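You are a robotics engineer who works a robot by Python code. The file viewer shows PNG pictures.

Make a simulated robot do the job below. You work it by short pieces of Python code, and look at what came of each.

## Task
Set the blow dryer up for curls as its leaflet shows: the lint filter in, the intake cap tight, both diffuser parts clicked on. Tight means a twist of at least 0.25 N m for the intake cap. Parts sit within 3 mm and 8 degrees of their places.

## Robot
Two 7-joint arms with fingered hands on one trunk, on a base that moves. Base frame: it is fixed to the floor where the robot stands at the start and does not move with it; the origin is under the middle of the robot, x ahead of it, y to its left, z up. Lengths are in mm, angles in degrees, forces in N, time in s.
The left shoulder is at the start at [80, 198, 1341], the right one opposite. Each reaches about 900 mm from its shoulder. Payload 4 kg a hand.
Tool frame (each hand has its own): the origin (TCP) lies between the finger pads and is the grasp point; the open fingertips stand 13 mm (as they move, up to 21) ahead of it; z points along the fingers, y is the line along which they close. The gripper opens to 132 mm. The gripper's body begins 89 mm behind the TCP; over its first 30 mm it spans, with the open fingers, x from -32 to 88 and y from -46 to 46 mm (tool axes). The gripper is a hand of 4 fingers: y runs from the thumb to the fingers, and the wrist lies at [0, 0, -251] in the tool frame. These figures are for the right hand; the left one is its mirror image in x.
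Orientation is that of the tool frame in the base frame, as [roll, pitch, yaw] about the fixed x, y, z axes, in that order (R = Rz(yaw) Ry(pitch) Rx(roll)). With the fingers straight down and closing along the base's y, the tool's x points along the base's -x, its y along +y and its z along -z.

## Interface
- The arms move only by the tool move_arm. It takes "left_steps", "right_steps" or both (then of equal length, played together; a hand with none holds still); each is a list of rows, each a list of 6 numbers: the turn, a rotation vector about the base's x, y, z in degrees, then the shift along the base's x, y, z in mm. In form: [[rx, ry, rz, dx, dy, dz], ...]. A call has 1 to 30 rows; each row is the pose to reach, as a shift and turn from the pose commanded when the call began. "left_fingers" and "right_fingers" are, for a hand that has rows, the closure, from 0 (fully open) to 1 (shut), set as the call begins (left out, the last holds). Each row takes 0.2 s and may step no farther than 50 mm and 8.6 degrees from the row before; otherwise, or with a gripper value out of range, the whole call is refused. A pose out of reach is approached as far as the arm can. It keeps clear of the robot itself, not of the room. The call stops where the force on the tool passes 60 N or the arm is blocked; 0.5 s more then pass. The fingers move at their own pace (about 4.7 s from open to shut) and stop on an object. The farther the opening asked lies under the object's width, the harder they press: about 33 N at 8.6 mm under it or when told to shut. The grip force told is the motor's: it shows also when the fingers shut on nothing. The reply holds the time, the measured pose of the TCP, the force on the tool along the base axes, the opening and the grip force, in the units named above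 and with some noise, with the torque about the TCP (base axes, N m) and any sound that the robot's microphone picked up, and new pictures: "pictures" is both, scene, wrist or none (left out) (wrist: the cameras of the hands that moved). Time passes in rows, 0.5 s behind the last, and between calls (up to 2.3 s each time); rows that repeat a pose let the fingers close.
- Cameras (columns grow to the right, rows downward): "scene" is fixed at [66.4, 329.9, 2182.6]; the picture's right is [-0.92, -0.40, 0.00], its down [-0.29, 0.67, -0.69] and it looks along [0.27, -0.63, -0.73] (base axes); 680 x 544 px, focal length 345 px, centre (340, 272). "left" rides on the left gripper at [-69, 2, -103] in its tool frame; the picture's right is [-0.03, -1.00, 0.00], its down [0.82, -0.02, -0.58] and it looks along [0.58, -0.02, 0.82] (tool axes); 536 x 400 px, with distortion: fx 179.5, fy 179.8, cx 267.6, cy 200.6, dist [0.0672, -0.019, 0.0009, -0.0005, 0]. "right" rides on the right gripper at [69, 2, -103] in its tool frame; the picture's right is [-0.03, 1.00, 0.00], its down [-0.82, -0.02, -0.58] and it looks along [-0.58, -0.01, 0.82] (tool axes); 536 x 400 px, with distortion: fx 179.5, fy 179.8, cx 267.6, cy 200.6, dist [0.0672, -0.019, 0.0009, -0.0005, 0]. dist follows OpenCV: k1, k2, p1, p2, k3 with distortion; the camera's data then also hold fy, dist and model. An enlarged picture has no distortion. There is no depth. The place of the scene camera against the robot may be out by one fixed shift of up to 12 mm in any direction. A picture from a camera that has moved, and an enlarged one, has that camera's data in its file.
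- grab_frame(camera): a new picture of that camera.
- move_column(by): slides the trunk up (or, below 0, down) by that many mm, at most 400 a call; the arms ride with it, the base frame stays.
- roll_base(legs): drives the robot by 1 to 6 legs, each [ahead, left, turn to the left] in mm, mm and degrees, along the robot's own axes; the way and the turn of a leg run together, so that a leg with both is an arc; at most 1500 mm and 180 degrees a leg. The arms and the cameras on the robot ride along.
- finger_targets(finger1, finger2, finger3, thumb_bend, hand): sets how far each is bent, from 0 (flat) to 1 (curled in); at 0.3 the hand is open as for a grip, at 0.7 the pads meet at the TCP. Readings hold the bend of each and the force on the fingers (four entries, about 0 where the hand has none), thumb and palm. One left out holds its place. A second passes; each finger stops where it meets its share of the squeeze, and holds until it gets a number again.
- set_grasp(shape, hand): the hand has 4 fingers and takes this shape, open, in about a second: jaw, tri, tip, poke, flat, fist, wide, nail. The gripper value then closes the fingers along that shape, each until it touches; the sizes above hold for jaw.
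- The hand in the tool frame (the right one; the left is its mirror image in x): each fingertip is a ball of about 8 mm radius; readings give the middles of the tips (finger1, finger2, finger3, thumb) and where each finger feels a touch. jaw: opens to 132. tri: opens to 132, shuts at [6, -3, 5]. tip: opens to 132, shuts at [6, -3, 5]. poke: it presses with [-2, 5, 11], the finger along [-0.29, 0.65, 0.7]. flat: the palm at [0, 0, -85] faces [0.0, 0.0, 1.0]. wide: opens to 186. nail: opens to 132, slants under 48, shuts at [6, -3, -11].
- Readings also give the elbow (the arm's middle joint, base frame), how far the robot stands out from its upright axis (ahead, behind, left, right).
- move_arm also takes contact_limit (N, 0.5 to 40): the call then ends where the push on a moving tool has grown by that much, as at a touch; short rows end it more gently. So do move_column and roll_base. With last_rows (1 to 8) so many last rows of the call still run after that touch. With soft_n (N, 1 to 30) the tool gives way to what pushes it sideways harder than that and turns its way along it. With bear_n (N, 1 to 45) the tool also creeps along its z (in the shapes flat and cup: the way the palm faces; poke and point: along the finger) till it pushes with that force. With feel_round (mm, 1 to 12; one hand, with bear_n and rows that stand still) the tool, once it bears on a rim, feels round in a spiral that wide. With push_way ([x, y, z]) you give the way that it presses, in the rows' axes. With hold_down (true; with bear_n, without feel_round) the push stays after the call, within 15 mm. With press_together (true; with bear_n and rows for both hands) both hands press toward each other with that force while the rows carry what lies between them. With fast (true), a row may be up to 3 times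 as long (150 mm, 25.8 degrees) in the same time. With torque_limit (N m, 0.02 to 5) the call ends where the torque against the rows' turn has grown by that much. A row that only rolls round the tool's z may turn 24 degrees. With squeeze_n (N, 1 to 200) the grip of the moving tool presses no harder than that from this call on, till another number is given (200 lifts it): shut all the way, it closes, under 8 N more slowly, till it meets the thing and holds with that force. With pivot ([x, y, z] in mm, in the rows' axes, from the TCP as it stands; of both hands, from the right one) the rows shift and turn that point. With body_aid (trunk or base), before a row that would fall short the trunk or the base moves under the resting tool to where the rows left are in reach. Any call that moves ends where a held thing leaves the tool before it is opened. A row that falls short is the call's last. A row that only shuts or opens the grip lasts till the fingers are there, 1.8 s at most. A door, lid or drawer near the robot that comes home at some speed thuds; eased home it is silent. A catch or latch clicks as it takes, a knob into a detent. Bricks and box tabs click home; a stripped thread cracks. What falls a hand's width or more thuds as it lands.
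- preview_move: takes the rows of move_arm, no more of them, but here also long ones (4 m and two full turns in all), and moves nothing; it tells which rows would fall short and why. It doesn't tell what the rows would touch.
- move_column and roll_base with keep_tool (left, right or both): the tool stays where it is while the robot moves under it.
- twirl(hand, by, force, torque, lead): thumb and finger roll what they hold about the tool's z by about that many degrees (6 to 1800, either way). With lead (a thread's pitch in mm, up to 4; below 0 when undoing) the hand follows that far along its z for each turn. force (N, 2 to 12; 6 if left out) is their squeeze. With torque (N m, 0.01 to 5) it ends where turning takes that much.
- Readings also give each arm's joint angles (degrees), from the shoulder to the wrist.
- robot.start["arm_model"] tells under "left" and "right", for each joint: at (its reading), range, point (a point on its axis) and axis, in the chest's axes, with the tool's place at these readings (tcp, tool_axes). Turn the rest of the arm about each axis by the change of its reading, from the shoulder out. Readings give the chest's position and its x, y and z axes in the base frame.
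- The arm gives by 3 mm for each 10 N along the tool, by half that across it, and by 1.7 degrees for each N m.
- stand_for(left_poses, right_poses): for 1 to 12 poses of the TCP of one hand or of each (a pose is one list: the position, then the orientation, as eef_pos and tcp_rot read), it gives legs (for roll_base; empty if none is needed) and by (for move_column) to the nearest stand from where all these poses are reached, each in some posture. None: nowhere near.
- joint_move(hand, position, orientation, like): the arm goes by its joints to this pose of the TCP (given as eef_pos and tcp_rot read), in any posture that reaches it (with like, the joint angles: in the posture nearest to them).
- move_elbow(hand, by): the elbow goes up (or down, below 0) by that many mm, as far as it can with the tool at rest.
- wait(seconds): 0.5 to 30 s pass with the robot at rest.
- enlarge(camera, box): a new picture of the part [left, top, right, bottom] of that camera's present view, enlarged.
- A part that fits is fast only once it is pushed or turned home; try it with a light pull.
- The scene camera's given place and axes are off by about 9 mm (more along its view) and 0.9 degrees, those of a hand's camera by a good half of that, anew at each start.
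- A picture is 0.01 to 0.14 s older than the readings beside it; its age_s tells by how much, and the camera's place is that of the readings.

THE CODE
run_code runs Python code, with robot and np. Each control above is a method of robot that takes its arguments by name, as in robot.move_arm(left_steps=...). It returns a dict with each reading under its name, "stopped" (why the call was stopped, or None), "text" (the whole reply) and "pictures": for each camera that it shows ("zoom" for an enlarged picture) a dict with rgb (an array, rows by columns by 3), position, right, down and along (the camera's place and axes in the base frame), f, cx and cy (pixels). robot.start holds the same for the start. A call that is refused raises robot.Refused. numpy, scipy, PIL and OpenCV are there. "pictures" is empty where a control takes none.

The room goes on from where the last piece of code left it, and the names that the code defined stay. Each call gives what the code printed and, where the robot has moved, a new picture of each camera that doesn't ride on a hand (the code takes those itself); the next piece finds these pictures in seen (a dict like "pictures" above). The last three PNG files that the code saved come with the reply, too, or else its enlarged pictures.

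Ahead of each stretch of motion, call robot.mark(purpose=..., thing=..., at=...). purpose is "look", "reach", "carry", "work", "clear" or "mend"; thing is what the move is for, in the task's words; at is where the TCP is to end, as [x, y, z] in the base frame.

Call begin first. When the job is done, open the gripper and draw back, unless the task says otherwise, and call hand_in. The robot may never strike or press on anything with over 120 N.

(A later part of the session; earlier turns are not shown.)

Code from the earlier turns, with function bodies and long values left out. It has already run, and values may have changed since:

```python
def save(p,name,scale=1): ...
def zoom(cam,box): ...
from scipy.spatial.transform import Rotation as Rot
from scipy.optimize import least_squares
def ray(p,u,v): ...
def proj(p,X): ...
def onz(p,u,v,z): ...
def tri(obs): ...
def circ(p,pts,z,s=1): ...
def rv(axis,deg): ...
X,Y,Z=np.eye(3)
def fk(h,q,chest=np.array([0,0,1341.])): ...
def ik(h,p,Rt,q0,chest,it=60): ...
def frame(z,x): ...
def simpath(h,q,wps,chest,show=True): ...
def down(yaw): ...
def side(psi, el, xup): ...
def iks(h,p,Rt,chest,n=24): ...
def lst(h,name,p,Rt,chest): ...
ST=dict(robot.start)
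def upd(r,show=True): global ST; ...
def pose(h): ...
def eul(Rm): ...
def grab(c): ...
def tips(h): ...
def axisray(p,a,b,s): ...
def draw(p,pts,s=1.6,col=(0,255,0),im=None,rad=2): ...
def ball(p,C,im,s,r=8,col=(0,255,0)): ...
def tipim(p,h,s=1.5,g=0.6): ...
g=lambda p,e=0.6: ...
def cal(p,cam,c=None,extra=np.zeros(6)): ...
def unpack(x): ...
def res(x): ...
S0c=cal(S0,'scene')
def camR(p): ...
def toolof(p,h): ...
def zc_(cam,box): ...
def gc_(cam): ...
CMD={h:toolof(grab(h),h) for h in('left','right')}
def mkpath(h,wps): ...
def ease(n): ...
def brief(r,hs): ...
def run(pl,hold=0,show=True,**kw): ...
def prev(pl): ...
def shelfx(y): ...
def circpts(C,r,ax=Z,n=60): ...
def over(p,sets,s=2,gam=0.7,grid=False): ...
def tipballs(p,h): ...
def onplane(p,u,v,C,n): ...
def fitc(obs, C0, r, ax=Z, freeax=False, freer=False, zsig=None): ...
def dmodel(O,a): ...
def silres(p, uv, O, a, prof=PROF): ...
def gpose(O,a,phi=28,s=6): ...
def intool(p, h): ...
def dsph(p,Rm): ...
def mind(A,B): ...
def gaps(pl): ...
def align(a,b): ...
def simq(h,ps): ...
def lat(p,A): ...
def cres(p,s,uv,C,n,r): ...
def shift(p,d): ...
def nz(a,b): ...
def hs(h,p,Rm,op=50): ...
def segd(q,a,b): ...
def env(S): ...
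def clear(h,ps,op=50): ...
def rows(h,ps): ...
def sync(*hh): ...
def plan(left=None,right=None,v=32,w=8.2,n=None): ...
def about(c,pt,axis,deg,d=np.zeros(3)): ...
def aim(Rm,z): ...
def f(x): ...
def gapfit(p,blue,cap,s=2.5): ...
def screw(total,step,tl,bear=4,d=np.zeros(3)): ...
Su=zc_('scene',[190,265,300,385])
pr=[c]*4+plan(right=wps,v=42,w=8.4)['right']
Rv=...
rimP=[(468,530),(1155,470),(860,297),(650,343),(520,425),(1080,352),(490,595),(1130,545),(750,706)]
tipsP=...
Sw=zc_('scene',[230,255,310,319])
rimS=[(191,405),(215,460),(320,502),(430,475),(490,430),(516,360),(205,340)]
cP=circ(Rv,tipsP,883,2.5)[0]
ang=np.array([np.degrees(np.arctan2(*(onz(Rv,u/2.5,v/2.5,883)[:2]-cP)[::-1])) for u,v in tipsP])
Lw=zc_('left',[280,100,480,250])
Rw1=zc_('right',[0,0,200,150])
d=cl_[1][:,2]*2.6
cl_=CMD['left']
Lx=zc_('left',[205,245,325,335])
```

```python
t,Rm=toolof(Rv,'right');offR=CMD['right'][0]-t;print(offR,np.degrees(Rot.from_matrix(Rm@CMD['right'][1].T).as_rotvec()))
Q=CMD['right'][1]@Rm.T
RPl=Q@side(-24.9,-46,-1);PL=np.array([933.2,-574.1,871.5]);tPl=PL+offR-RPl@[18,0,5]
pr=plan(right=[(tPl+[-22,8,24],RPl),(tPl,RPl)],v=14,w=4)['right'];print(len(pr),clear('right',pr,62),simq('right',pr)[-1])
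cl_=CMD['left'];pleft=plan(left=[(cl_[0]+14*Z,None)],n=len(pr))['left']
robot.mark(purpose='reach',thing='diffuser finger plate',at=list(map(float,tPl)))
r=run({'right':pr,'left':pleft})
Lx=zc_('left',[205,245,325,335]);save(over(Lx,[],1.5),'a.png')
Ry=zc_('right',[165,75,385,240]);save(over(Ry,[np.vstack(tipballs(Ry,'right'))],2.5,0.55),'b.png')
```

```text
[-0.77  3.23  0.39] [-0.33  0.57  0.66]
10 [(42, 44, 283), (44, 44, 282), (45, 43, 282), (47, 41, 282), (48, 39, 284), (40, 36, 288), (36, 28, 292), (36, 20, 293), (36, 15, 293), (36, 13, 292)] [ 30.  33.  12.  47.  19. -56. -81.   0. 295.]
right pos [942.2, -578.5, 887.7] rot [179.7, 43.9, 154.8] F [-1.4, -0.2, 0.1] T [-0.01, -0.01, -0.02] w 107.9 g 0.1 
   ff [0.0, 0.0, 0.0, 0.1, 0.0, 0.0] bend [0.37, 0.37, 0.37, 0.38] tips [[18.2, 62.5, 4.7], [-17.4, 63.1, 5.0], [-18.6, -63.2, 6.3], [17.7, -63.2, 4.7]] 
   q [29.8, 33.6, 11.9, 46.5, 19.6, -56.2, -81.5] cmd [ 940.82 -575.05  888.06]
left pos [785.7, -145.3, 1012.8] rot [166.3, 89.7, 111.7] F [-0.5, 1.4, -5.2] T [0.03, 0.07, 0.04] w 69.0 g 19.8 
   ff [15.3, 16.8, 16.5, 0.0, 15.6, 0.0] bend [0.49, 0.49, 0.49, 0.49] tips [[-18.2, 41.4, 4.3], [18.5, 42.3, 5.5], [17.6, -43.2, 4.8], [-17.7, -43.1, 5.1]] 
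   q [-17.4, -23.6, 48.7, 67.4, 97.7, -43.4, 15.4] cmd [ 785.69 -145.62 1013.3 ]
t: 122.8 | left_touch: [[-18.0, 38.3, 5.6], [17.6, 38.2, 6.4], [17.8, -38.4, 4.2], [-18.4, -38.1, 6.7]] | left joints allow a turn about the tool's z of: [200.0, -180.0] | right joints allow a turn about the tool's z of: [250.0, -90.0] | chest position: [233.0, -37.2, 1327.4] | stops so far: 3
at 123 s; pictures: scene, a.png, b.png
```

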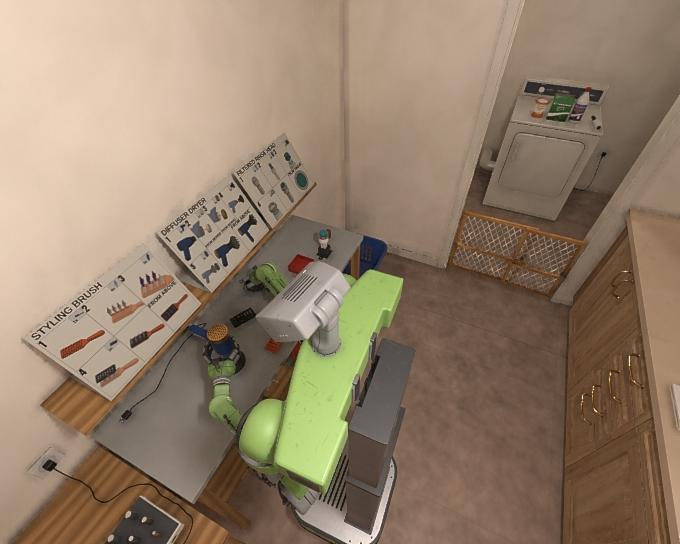

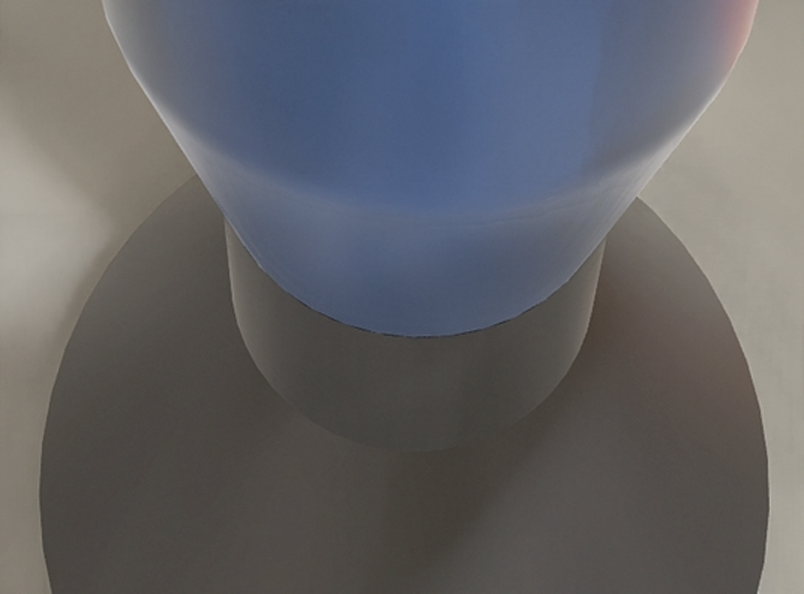

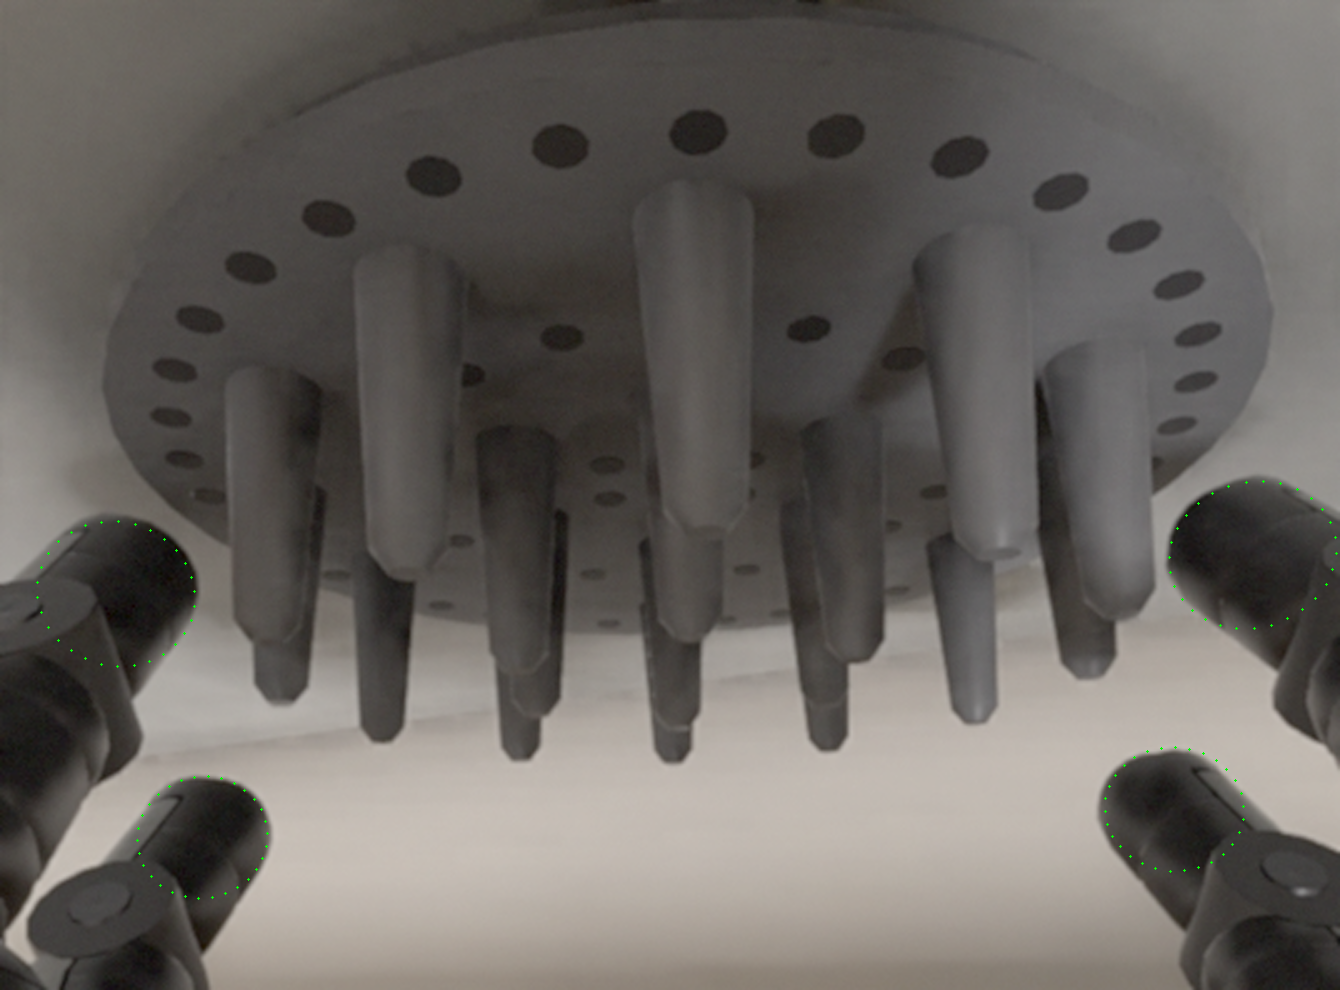

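```python
def fitplate(pt,tipuv,holeuv,s=2.5):
    # plate frame: z up, -x toward the camera
    def f(x):
        Rp_=Rot.from_rotvec(x[3:6]).as_matrix()@R0;o=[]
        for k,uv in tipuv.items():
            a=np.radians(180+30*k);o+=list(proj(pt,x[:3]+Rp_@[44.6*np.cos(a),44.6*np.sin(a),x[6]])[0]*s-uv)
        for k,uv in holeuv.items():
            a=np.radians(180+10*k+x[8]);o+=list(proj(pt,x[:3]+Rp_@[x[7]*np.cos(a),x[7]*np.sin(a),0])[0]*s-uv)
        return np.array(o)
    R0=side(0,-46,-1).T
    s_=least_squares(f,[27,0,14,0,0,0,27,53.6,0]);x=s_.x;print(x[:3],np.degrees(x[3:6]),x[6:],'rms px',np.sqrt(np.mean(s_.fun**2)))
    return x[:3],Rot.from_rotvec(x[3:6]).as_matrix()@R0
tipuv=dict(enumerate([(708,533),(406,574),(266,640),(282,703),(383,741),(521,759),(674,761),(828,750),(975,721),(1088,677),(1120,616),(1002,552)]))
holeuv={0:(699,132),1:(560,146),2:(434,176),3:(329,218),4:(251,268),5:(200,319),6:(174,370),7:(171,417),8:(184,459),-1:(836,136),-2:(960,157),-3:(1061,191),-4:(1134,236),-5:(1179,285),-6:(1198,334),-7:(1195,382),-8:(1176,426)}
Ryt=intool(Ry,'right');PC,PR=fitplate(Ryt,tipuv,holeuv)
print('tips in plate frame',(np.array([[18,63,5],[18,-63,5],[-18,55,5]])-PC)@PR)
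rimY=[(103,380),(1273,320),(700,18),(400,67),(1000,48),(190,185),(1200,170),(150,480),(1215,445),(650,634)]
fitc([(Ryt,2.5,rimY)],PC,59.5,PR[:,2],freer=True,zsig=0.1)
```

```text
[25.21 -0.37 14.38] [ 0.18  0.12 -0.04] [24.69 53.55  0.03] rms px 1.0292706186647724
tips in plate frame [[ -1.46  63.33  11.93]
 [ -1.25 -62.67  11.58]
 [ 24.4   55.31  36.97]]
C [28.35 -0.78 11.28] axis [-0.696, 0.003, -0.718] r 57.86 rms 0.92
at 123 s; pictures: none, as the robot has not moved
```

```python
c=CMD['right'];tgt=c[0]+c[1]@PR@[1.3,-0.3,0]
robot.mark(purpose='reach',thing='diffuser finger plate',at=list(map(float,tgt)))
r=run({'right':[(tgt,c[1])]*4},right_fingers=0.335,squeeze_n=28)
Rz=zc_('right',[165,75,385,240]);save(over(Rz,[np.vstack(tipballs(Rz,'right'))],2.5,0.55),'b.png')
```

```text
right pos [943.9, -579.6, 887.0] rot [179.8, 43.9, 154.8] F [-0.6, 0.2, 0.9] T [-0.03, 0.0, -0.01] w 66.8 g 6.8 
   ff [14.1, 0.1, 0.0, 0.0, 15.2, 0.0] bend [0.44, 0.66, 0.65, 0.43] tips [[17.9, 51.2, 5.2], [-17.8, 17.0, 2.6], [-17.9, -16.6, 2.0], [18.1, -55.7, 4.3]] 
   q [29.8, 34.1, 11.7, 46.0, 19.4, -55.9, -81.5] cmd [ 941.86 -575.89  888.06]
t: 124.1 | left_mean force: [0.27, -0.21, -4.55] | left_touch: [[-18.7, 38.5, 5.9], [18.5, 37.4, 6.2], [18.3, -38.1, 4.6], [-18.7, -37.7, 6.4]] | right_mean force: [0.08, 0.36, 0.3] | right_touch: [[20.1, 46.0, 3.9], -, -, [19.3, -50.5, 4.9]] | right joints allow a turn about the tool's z of: [250.0, -90.0] | chest position: [232.8, -37.2, 1327.4] | stops so far: 3
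at 124 s; pictures: scene, b.png
```

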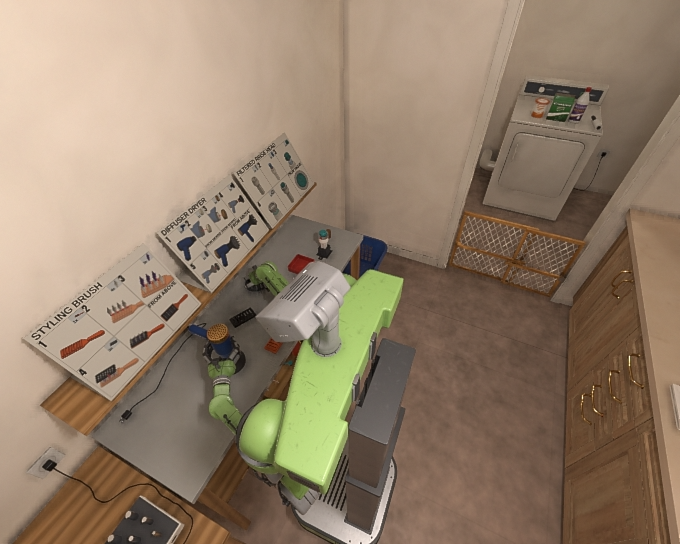

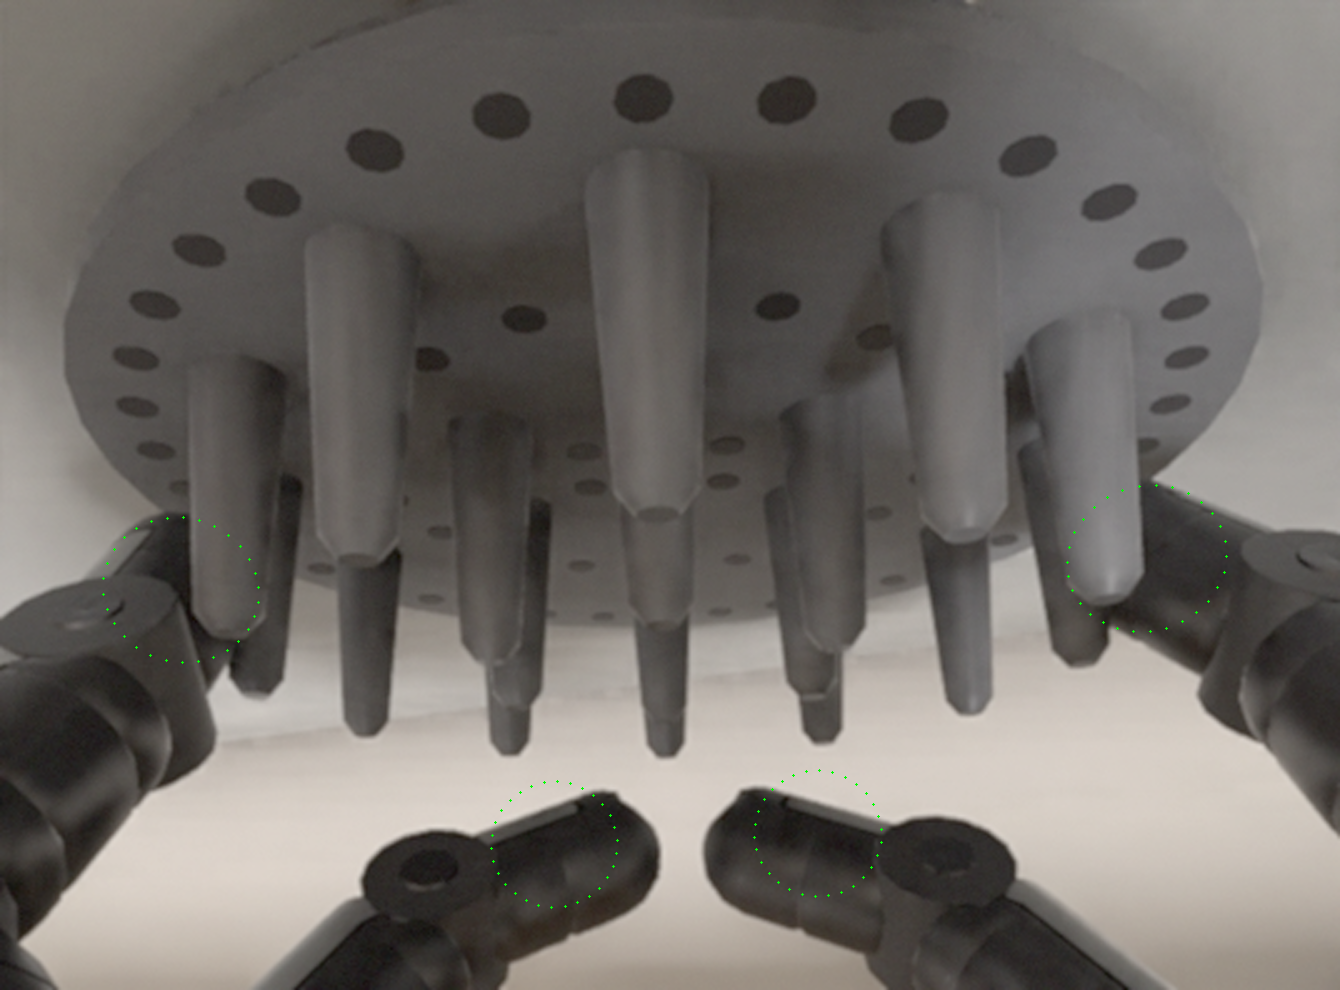

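```python
tipuv=dict(enumerate([(657,514),(356,560),(228,634),(256,695),(366,736),(510,754),(666,756),(822,742),(969,713),(1080,665),(1104,600),(963,534)]))
holeuv={0:(643,98),1:(501,116),2:(375,150),3:(273,197),4:(199,250),5:(154,305),6:(136,358),7:(138,407),8:(156,451),-1:(787,100),-2:(919,120),-3:(1028,156),-4:(1109,202),-5:(1160,254),-6:(1185,307),-7:(1187,357),-8:(1170,404)}
PC,PR=fitplate(intool(Rz,'right'),tipuv,holeuv)
def dsph(p,Rm):
    hd=np.array([0,np.sin(np.radians(53)),np.cos(np.radians(53))])
    S=[((x,0,5.5),r_) for x,r_ in((-45,48),(-10,39),(20,38),(50,32),(85,28))]+[(np.array([-7,0,5])+hd*d,21) for d in(60,90,120,140,165)]+[((145,55*np.cos(a),5.5+55*np.sin(a)),8) for a in np.arange(12)*np.pi/6]
    return np.array([p+Rm@np.array(c,float) for c,_ in S]),np.array([r_ for _,r_ in S])
def psph(p,Rm):
    S=[PC+PR@[50*np.cos(a),50*np.sin(a),z] for a in np.arange(12)*np.pi/6 for z in (2,16)]
    return p+np.array(S)@Rm.T,np.full(len(S),10.)
WP=np.array([785,-55.]);BW_L=np.array([151.5,0,5.3])
RN=side(-5,0,1);ZB=1115;tN=np.r_[WP,ZB]-RN@BW_L
cl_=CMD['left'];hd=cl_[1]@[0,np.sin(np.radians(53)),np.cos(np.radians(53))]
pleft=plan(left=[((778,-135,1034),rv(hd,22)@cl_[1]),((765,-95,990),rv(Z,-22)@rv(hd,95)@cl_[1]),(tN,RN)],v=30,w=8.3)['left']
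RQ=side(15,-46,-1);RQ=align(RQ@PR[:,2],Z)@RQ;tQ=np.r_[WP,ZB+26]-RQ@PC
c=CMD['right']
pr=plan(right=[(c[0]+[-14,6,30],None,1.5),((832,-470,1005),side(-20,-46,-1)),((790,-270,1130),side(-3,-46,-1)),((792,-160,1160),side(8,-46,-1)),(tQ,RQ)],v=36,w=8)['right']
print(len(pleft),len(pr))
N=len(pleft)+6
pl={'left':pleft+[pleft[-1]]*6,'right':[c]*(N-len(pr))+pr}
for i in range(0,N):
    l,r_=pl['left'][i],pl['right'][i]
    print(i,env(dsph(*l))[:2],env(hs('left',*l,43))[:2],env(hs('right',*r_,54))[:2],env(psph(*r_))[:2],int(mind(hs('left',*l),hs('right',*r_))),int(mind(dsph(*l),hs('right',*r_))),int(mind(dsph(*l),psph(*r_))))
print(simq('left',pleft)[::3]);print(simq('right',pr)[::3]);prev(pl)
```

```text
[27.3  -2.66 13.04] [-1.01  0.12 -1.15] [24.75 53.66 -0.09] rms px 0.6766246798262604
26 22
0 (51, 10) (82, 113) (35, 13) (208, 1) 259 243 333
1 (46, 12) (78, 127) (35, 13) (208, 1) 259 241 345
2 (40, 15) (74, 144) (35, 13) (208, 1) 261 239 364
3 (35, 19) (72, 148) (35, 13) (208, 1) 264 238 379
4 (34, 19) (72, 144) (35, 13) (208, 1) 270 236 379
5 (36, 21) (73, 139) (35, 13) (208, 1) 277 235 376
6 (40, 24) (75, 134) (35, 13) (208, 1) 286 236 371
7 (46, 28) (78, 128) (35, 13) (208, 1) 296 237 364
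8 (53, 34) (81, 122) (35, 13) (208, 1) 306 239 357
9 (62, 42) (83, 117) (35, 13) (208, 1) 305 243 350
10 (71, 52) (85, 112) (32, 21) (200, 9) 304 249 341
11 (79, 64) (88, 108) (30, 37) (185, 24) 294 256 329
12 (67, 78) (92, 104) (32, 56) (165, 44) 281 263 316
13 (56, 78) (97, 97) (28, 76) (146, 64) 265 265 299
14 (44, 68) (102, 91) (38, 93) (129, 80) 253 251 280
15 (36, 59) (107, 86) (51, 109) (113, 97) 247 233 259
16 (32, 51) (112, 83) (50, 127) (96, 114) 221 215 235
17 (24, 44) (118, 80) (44, 147) (77, 135) 205 197 210
18 (23, 38) (124, 79) (42, 167) (59, 155) 190 180 186
19 (20, 32) (129, 78) (41, 187) (46, 175) 175 165 166
20 (22, 28) (134, 69) (45, 206) (37, 194) 161 155 149
21 (26, 24) (138, 54) (53, 224) (36, 212) 152 148 136
22 (32, 22) (143, 40) (61, 241) (40, 228) 146 127 131
23 (38, 21) (147, 31) (69, 255) (42, 242) 145 92 104
24 (43, 20) (149, 26) (72, 266) (43, 254) 142 59 66
25 (46, 20) (149, 23) (73, 276) (45, 264) 141 37 34
26 (46, 20) (149, 23) (75, 284) (47, 271) 143 20 11
27 (46, 20) (149, 23) (76, 288) (50, 276) 149 27 10
28 (46, 20) (149, 23) (77, 292) (52, 280) 158 44 15
29 (46, 20) (149, 23) (78, 294) (53, 282) 157 33 16
30 (46, 20) (149, 23) (78, 295) (54, 282) 155 30 16
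31 (46, 20) (149, 23) (78, 295) (54, 282) 154 30 17
[[-17. -25.  51.  67.  94. -45.  18.   0. 163.]
 [-18. -34.  69.  68.  65. -53.  40.   0. 155.]
 [-20. -34.  77.  66.  49. -71.  45.   0. 159.]
 [-25. -29.  81.  62.  38. -86.  41.   0. 168.]
 [-33. -27.  79.  61.  21. -93.  36.   0. 180.]
 [-42. -28.  73.  64.  -4. -88.  30.   0. 192.]
 [-47. -30.  66.  66. -29. -77.  22.   0. 200.]
 [-47. -32.  57.  67. -56. -60.  17.   0. 201.]
 [-42. -32.  47.  69. -83. -45.  20.   0. 194.]]
[[  30.   31.   14.   49.   20.  -58.  -80.    0.  291.]
 [  30.   16.   27.   67.   26.  -77.  -74.    0.  249.]
 [  27.   -2.   39.   85.   33.  -94.  -67.    0.  198.]
 [  20.  -11.   50.   95.   39. -110.  -58.    0.  173.]
 [   9.  -15.   60.   99.   46. -124.  -49.    0.  163.]
 [  -3.  -14.   66.   96.   48. -132.  -42.    0.  170.]
 [ -17.   -9.   67.   90.   45. -133.  -39.    0.  187.]
 [ -24.   -5.   66.   87.   42. -131.  -37.    0.  196.]]
every row is in reach
left fingertips at the last pose, as now bent (base frame): [[780.0, -97.0, 945.0], [780.0, -98.0, 981.0], [788.0, -13.0, 981.0], [788.0, -12.0, 945.0]]
right fingertips at the last pose, as now bent (base frame): [[773.0, -7.0, 1153.0], [805.0, -33.0, 1180.0], [815.0, -66.0, 1181.0], [802.0, -110.0, 1154.0]]
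at 124 s; pictures: scene
```

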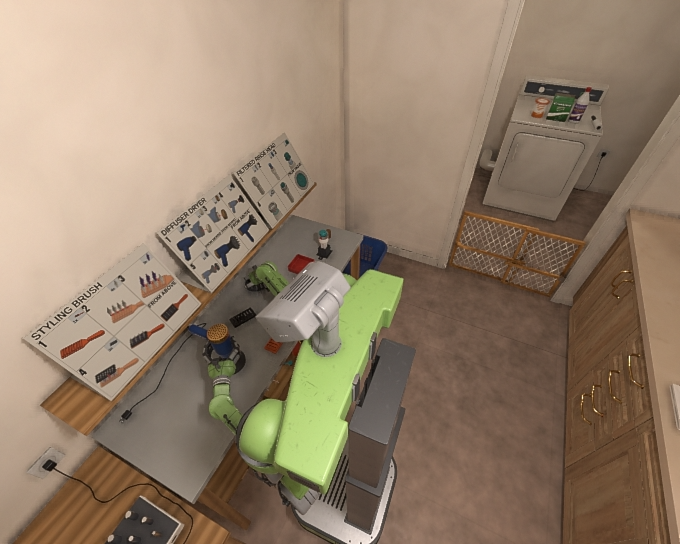

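```python
pr=plan(right=[(c[0]+[-14,6,30],None,1.5),((830,-470,1005),side(-20,-46,-1)),((788,-275,1135),side(-3,-46,-1)),((792,-165,1168),side(8,-46,-1)),(tQ,RQ)],v=36,w=8)['right']
N=30
pl={'left':pleft+[pleft[-1]]*(N-len(pleft)),'right':[c]*(N-len(pr))+pr}
print(min(int(mind(dsph(*l),psph(*r_))) for l,r_ in zip(pl['left'],pl['right'])),min(int(mind(dsph(*l),hs('right',*r_))) for l,r_ in zip(pl['left'],pl['right'])))
robot.mark(purpose='carry',thing='diffuser finger plate',at=list(map(float,tQ)))
r=run(pl)
RA=zc_('right',[130,0,410,210]);save(over(RA,[],2.5,0.55),'a.png')
LA=zc_('left',[190,245,340,357]);save(over(LA,[],2.5),'b.png')
u,v=proj(S0c,np.r_[WP,ZB])[0];SA=zc_('scene',[u-32,v-28,u+33,v+24]);save(over(SA,[],1.6,0.6),'c.png')
```

```text
16 29
left pos [778.9, -54.5, 963.8] rot [-73.1, -89.9, -112.3] F [-0.2, -0.9, -4.9] T [0.03, 0.04, -0.02] w 69.3 g 20.7 
   ff [16.5, 16.3, 16.7, 0.1, 16.2, 0.1] bend [0.49, 0.49, 0.49, 0.49] tips [[-18.2, 41.4, 4.3], [19.0, 42.1, 5.7], [18.5, -43.8, 6.2], [-19.7, -42.9, 4.6]] 
   q [-41.7, -30.9, 45.6, 69.4, -87.2, -42.7, 21.0] cmd [779.72 -54.54 963.5 ]
right pos [795.0, -52.0, 1168.7] rot [-179.3, 43.9, -163.9] F [0.2, -1.1, -1.5] T [-0.01, 0.02, 0.0] w 85.3 g 0.5 
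   ff [1.8, 0.0, 0.0, 0.0, 1.9, 0.0] bend [0.43, 0.46, 0.46, 0.42] tips [[18.2, 51.7, 4.9], [-17.4, 47.1, 4.3], [-17.9, -47.5, 6.1], [18.4, -58.0, 5.5]] 
   q [-23.1, -7.5, 70.4, 83.4, 40.5, -128.6, -40.1] cmd [ 794.49  -49.74 1169.37]
t: 131.3 | left_touch: [[-18.2, 36.8, 5.5], [18.0, 37.8, 6.0], [18.2, -37.8, 6.2], [-19.4, -38.7, 5.7]] | right_touch: [[19.8, 46.2, 3.9], -, -, [18.6, -50.9, 4.7]] | left joints allow a turn about the tool's z of: [220.0, -160.0] | right joints allow a turn about the tool's z of: [220.0, -150.0] | chest position: [232.3, -34.7, 1327.5] | stops so far: 3
at 131 s; pictures: scene, a.png, b.png, c.png
```

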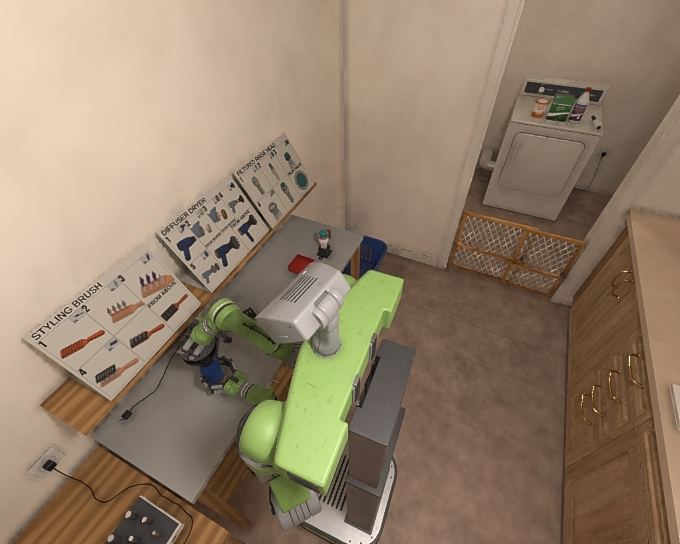

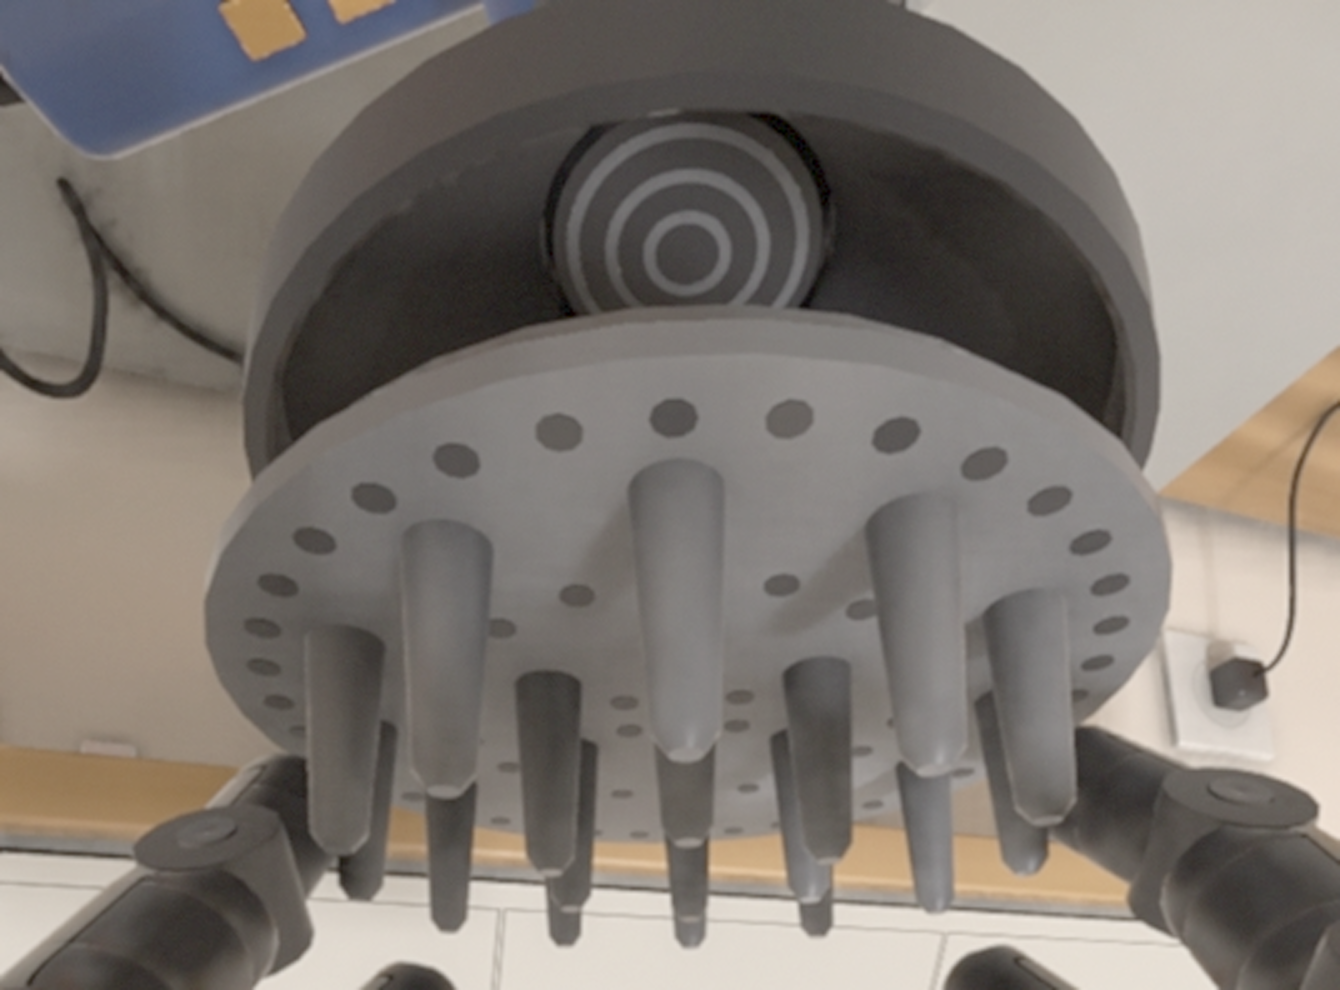

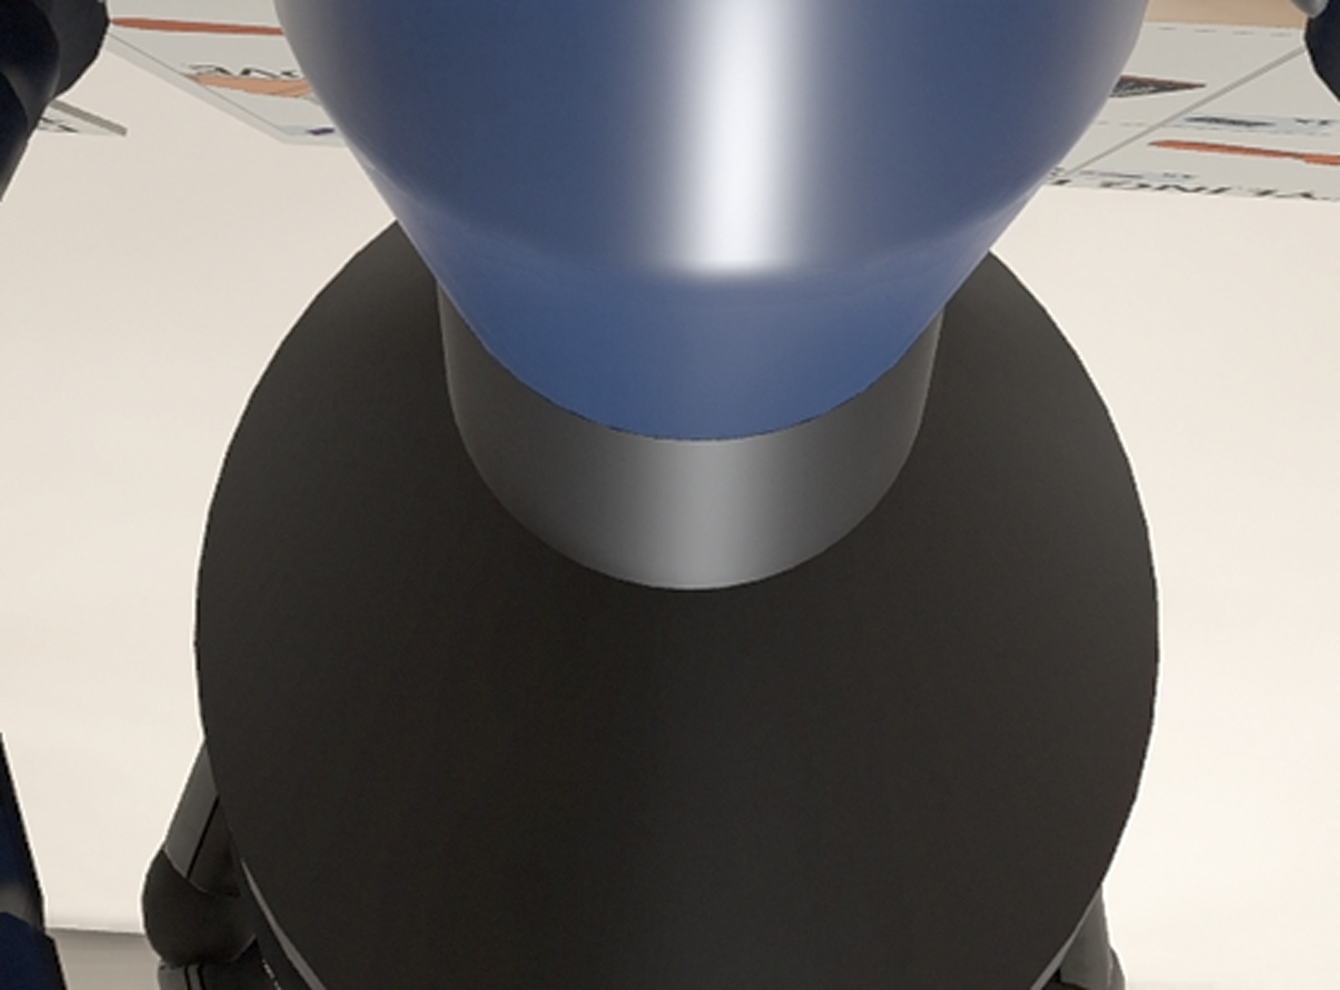

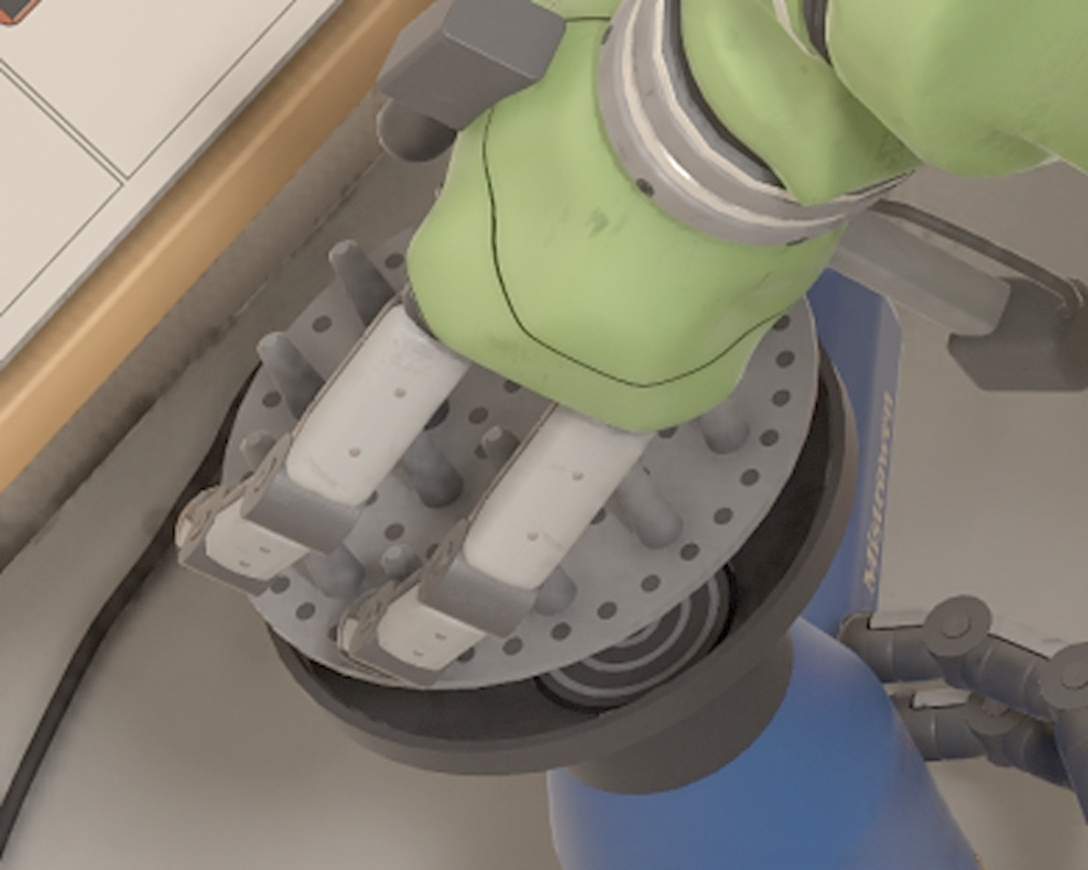

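```python
tipuv={0:(686,754),1:(444,793),2:(338,851),3:(360,897),4:(449,930),5:(565,943),6:(690,945),7:(817,934),8:(935,910),9:(1025,871),10:(1046,820),11:(931,769)}
holeuv={0:(673,417),1:(559,432),2:(457,460),3:(374,498),4:(314,540),5:(278,585),6:(262,627),7:(263,667),8:(279,702),-1:(790,418),-2:(896,435),-3:(983,463),-4:(1050,500),-5:(1090,542),-6:(1110,584),-7:(1111,625),-8:(1098,663)}
RAt=intool(RA,'right');PC,PR=fitplate(RAt,tipuv,holeuv)
t,Rm=toolof(RA,'right');PW=t+Rm@PC;print('plate',PW,Rm@PR[:,2])
fitc([(RAt,2.5,[(205,610),(1171,570),(720,354),(450,396),(1000,400)])],PC,59.5,PR[:,2],freer=True,zsig=0.1)
fitc([(RAt,2.5,[(720,307),(450,355),(1000,367),(300,442),(1120,450)])],PC,59.5,PR[:,2])
bw=[(243,420),(1161,380),(720,73),(450,140),(950,118),(330,230),(1080,205),(260,330),(1145,300),(252,480),(1147,465)]
bwi=[(720,112),(470,167),(940,148),(283,400),(1117,370),(340,258),(1060,225)]
for r_ in (60.6,61.5):
    BW,nW=fitc([(RA,2.5,bw)],np.r_[WP,ZB],r_,Z);fitc([(RA,2.5,bwi)],BW,57,Z,freer=True,zsig=0.1);print(BW-PW)
# nozzle centre lies on the axis 54 below the rim
print('nozzle',onz(RA,688/2.5,253/2.5,BW[2]-53.5))
tl,Rl_=toolof(LA,'left');print('by left',tl+Rl_@BW_L)
fitc([(SA,1.6,[(270,640),(330,705),(480,750),(650,705),(780,590),(845,430),(825,350)])],np.r_[WP,ZB],60.6,Z,zsig=0.1,freer=True)
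fitc([(SA,1.6,[(222,470),(260,355),(300,645),(430,686),(600,650),(730,550),(812,400),(808,300)])],np.r_[WP,ZB+26],59.5,Z,zsig=0.1,freer=True)
```

```text
[27.6  -2.58 13.09] [-0.8   0.56 -1.24] [24.72 53.68 -0.09] rms px 0.7710503424269852
plate [ 785.88  -58.   1140.88] [0.01 0.02 1.  ]
C [27.96 -2.59 12.73] axis [-0.702, 0.005, -0.713] r 59.11 rms 0.09
C [30.46 -2.35 20.63] axis [-0.702, 0.005, -0.713] r 59.50 rms 0.37
C [ 787.7   -55.16 1113.48] axis [-0.0, -0.0, 1.0] r 60.60 rms 0.25
C [ 784.63  -56.08 1113.49] axis [0.0, 0.0, 1.0] r 55.24 rms 0.72
[  1.82   2.84 -27.4 ]
C [ 789.36  -54.63 1112.25] axis [-0.0, -0.0, 1.0] r 61.50 rms 0.26
C [ 786.24  -55.56 1112.26] axis [0.0, 0.0, 1.0] r 56.06 rms 0.73
[  3.48   3.37 -28.64]
nozzle [ 788.85  -54.38 1058.75]
by left [ 782.33  -56.04 1113.76]
C [ 783.17  -54.34 1115.  ] axis [-0.0, -0.0, 1.0] r 59.28 rms 0.54
C [ 782.62  -55.8  1141.  ] axis [-0.0, 0.0, 1.0] r 59.92 rms 0.77
at 131 s; pictures: none, as the robot has not moved
```

```python
c=CMD['right'];pc=c[0]+c[1]@PC
Q=Rot.from_rotvec(0.8*Rot.from_matrix(align(Rm@PR[:,2],Rl_[:,0])).as_rotvec()).as_matrix();print(np.degrees(Rot.from_matrix(Q).as_rotvec()))
R2=Q@c[1];tgt=pc+[0.9,2.5,-16.5]-R2@PC
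robot.mark(purpose='carry',thing='diffuser finger plate',at=list(map(float,tgt)))
r=run(plan(right=[(tgt+7*Z,R2),(tgt,R2)],v=4.5),right_fingers=0.55,squeeze_n=28)
RB_=zc_('right',[130,0,410,210]);save(over(RB_,[],2.5,0.55),'a.png')
SB=zc_('scene',[u-32,v-28,u+33,v+24]);save(over(SB,[],1.6,0.6),'c.png')
```

```text
[ 1.1  -0.48 -0.  ]
right pos [795.6, -51.8, 1157.4] rot [179.0, 44.1, -165.1] F [-1.4, -0.7, 6.3] T [-0.02, 0.59, 0.02] w 60.1 g 2.5 
   ff [36.0, 0.0, 0.0, 0.0, 20.2, 0.0] bend [0.5, 0.61, 0.61, 0.48] tips [[17.1, 41.0, 5.9], [-18.1, 23.4, 4.3], [-18.1, -23.8, 4.3], [19.3, -45.6, 5.1]] 
   q [-22.6, -8.9, 68.6, 85.0, 39.8, -125.6, -41.1] cmd [ 795.15  -47.79 1153.05]
t: 132.8 | left_touch: [[-17.7, 37.3, 5.2], [18.5, 37.6, 6.1], [17.2, -38.0, 5.0], [-18.9, -38.6, 5.8]] | right_touch: [[19.2, 43.9, 1.3], -, -, [19.8, -43.5, -0.9]] | right joints allow a turn about the tool's z of: [220.0, -140.0] | chest position: [232.3, -34.6, 1327.5] | stops so far: 3
at 133 s; pictures: scene, a.png, c.png
```

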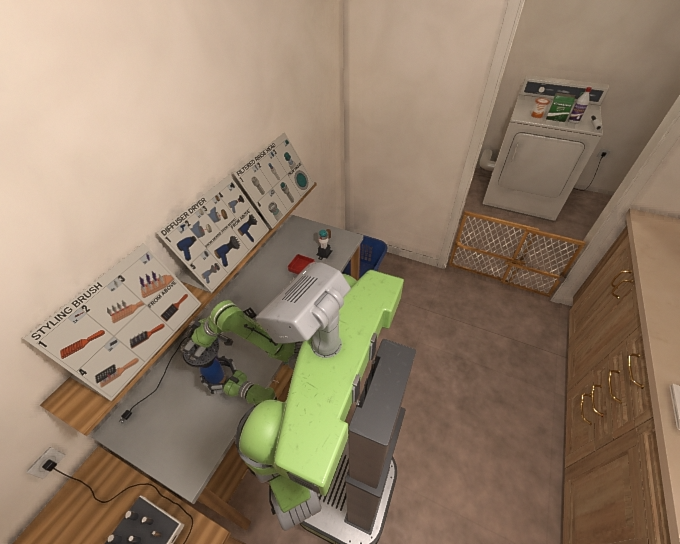

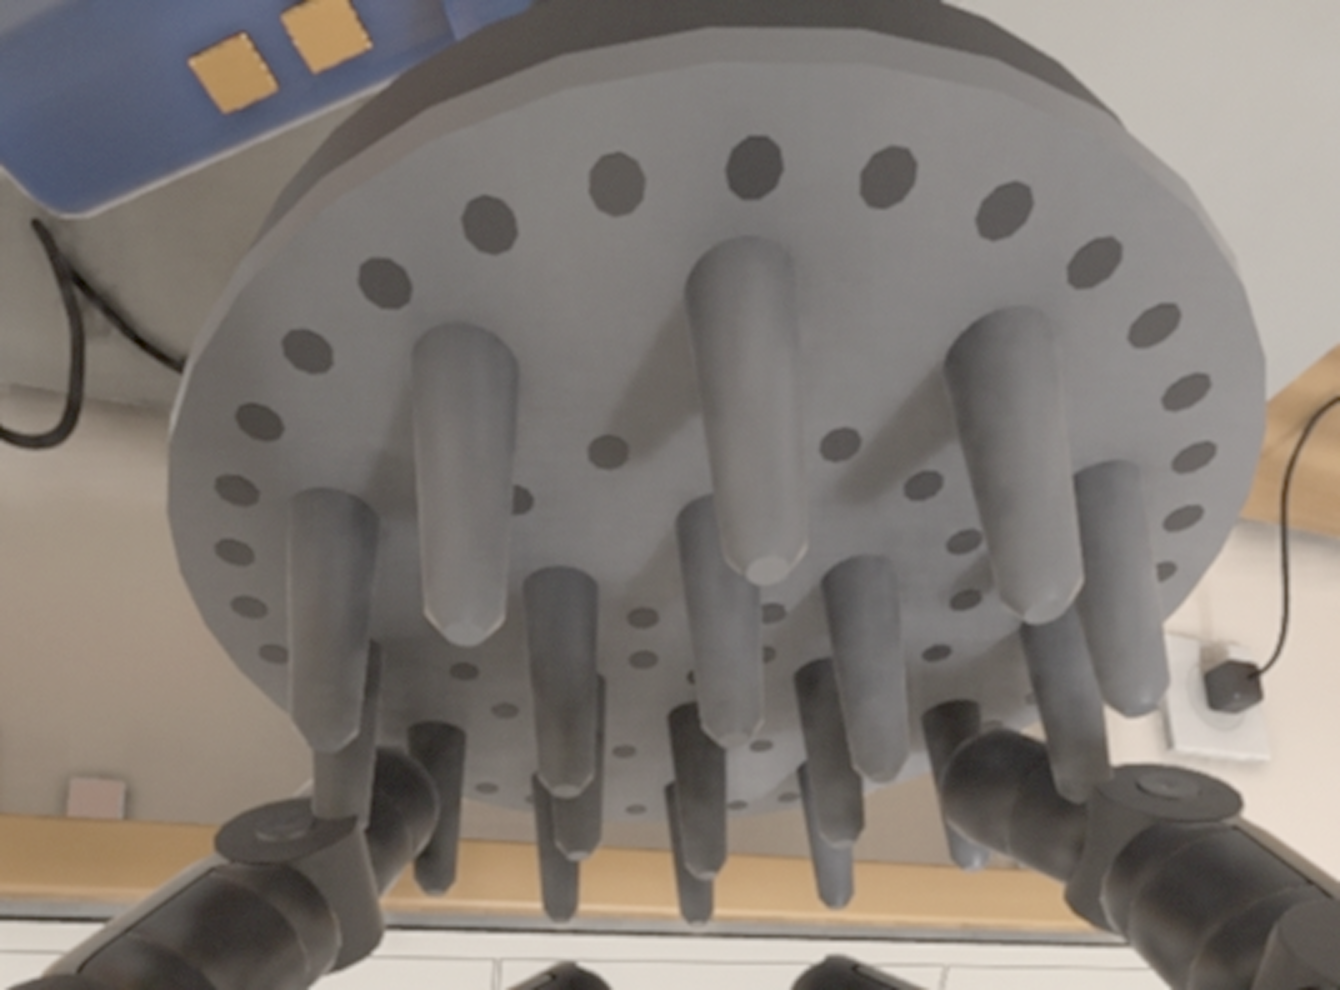

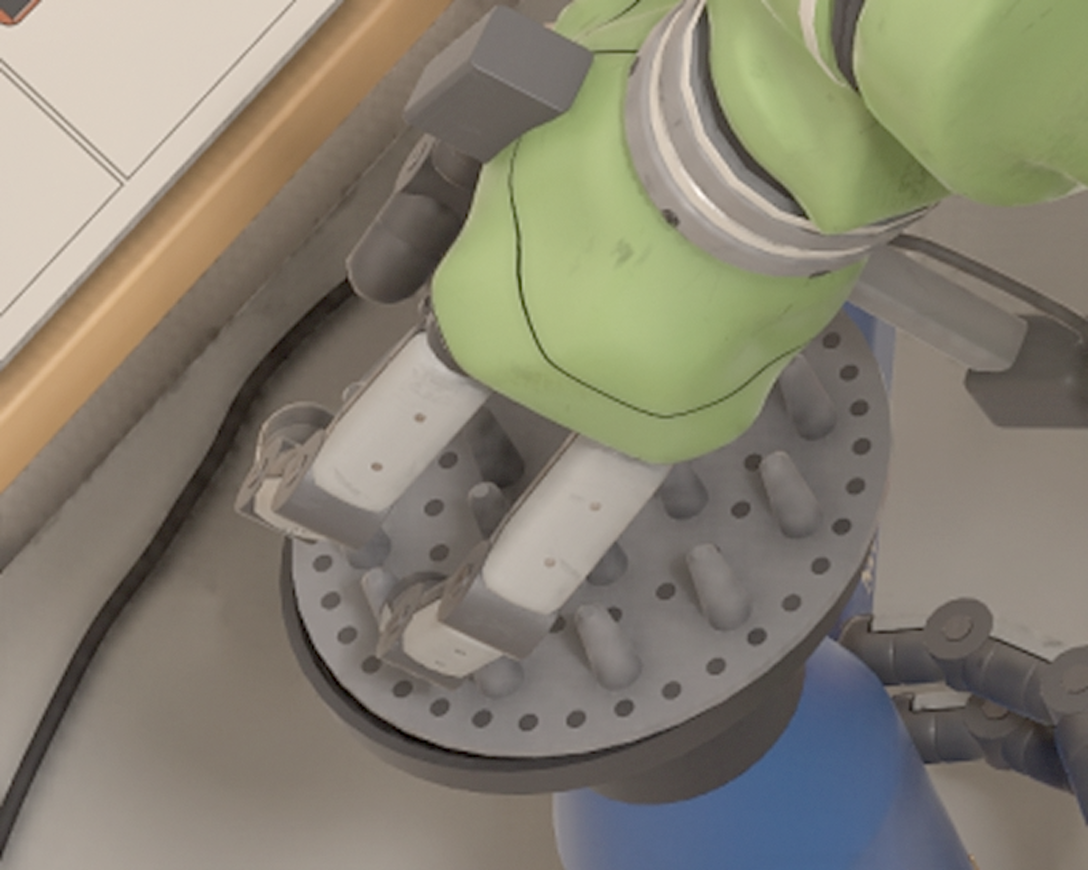

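```python
tipuv={0:(767,570),1:(467,634),2:(334,747),4:(435,893),5:(561,920),6:(696,922),7:(836,906),8:(970,868),9:(1084,800),10:(1142,710),11:(1046,609)}
holeuv={0:(755,167),1:(617,183),2:(489,224),3:(385,283),4:(308,351),5:(259,422),6:(237,490),7:(235,552),8:(249,607),-1:(888,177),-2:(1004,210),-3:(1095,262),-4:(1155,325),-5:(1186,392),-6:(1194,457),-7:(1183,518)}
RBt=intool(RB_,'right');PC2,PR2=fitplate(RBt,tipuv,holeuv)
t,Rm=toolof(RB_,'right');PW=t+Rm@PC2;print('plate',PW,Rm@PR2[:,2],np.degrees(np.arccos((Rm@PR2[:,2])[2])))
print('tips in plate',(np.array(ST['right_fingertips'])-PC2)@PR2)
print(ST['left_ft_force'],ST['left_torque'],ST['left_finger forces'])
r=robot.grab_frame(camera='right');print(r['text'])
save(over(gc_('right'),[np.vstack(tipballs(RB_,'right'))],2.5),'a.png')
```

```text
[39.5   0.26  7.54] [ 2.5  -3.63  0.21] [24.75 53.88  0.06] rms px 1.5183619597325275
plate [ 772.85  -56.06 1123.25] [-0.07 -0.    1.  ] 3.8359177690791393
tips in plate [[ 14.69  40.75  16.97]
 [ 41.04  23.27  40.47]
 [ 42.55 -23.88  39.06]
 [ 15.27 -45.82  13.57]]
[1.8, 0.4, -12.3] [0.03, -0.11, -0.04] [15.7, 18.4, 17.9, 0.0, 16.3, 0.0]
taken
at 133 s; pictures: a.png
```

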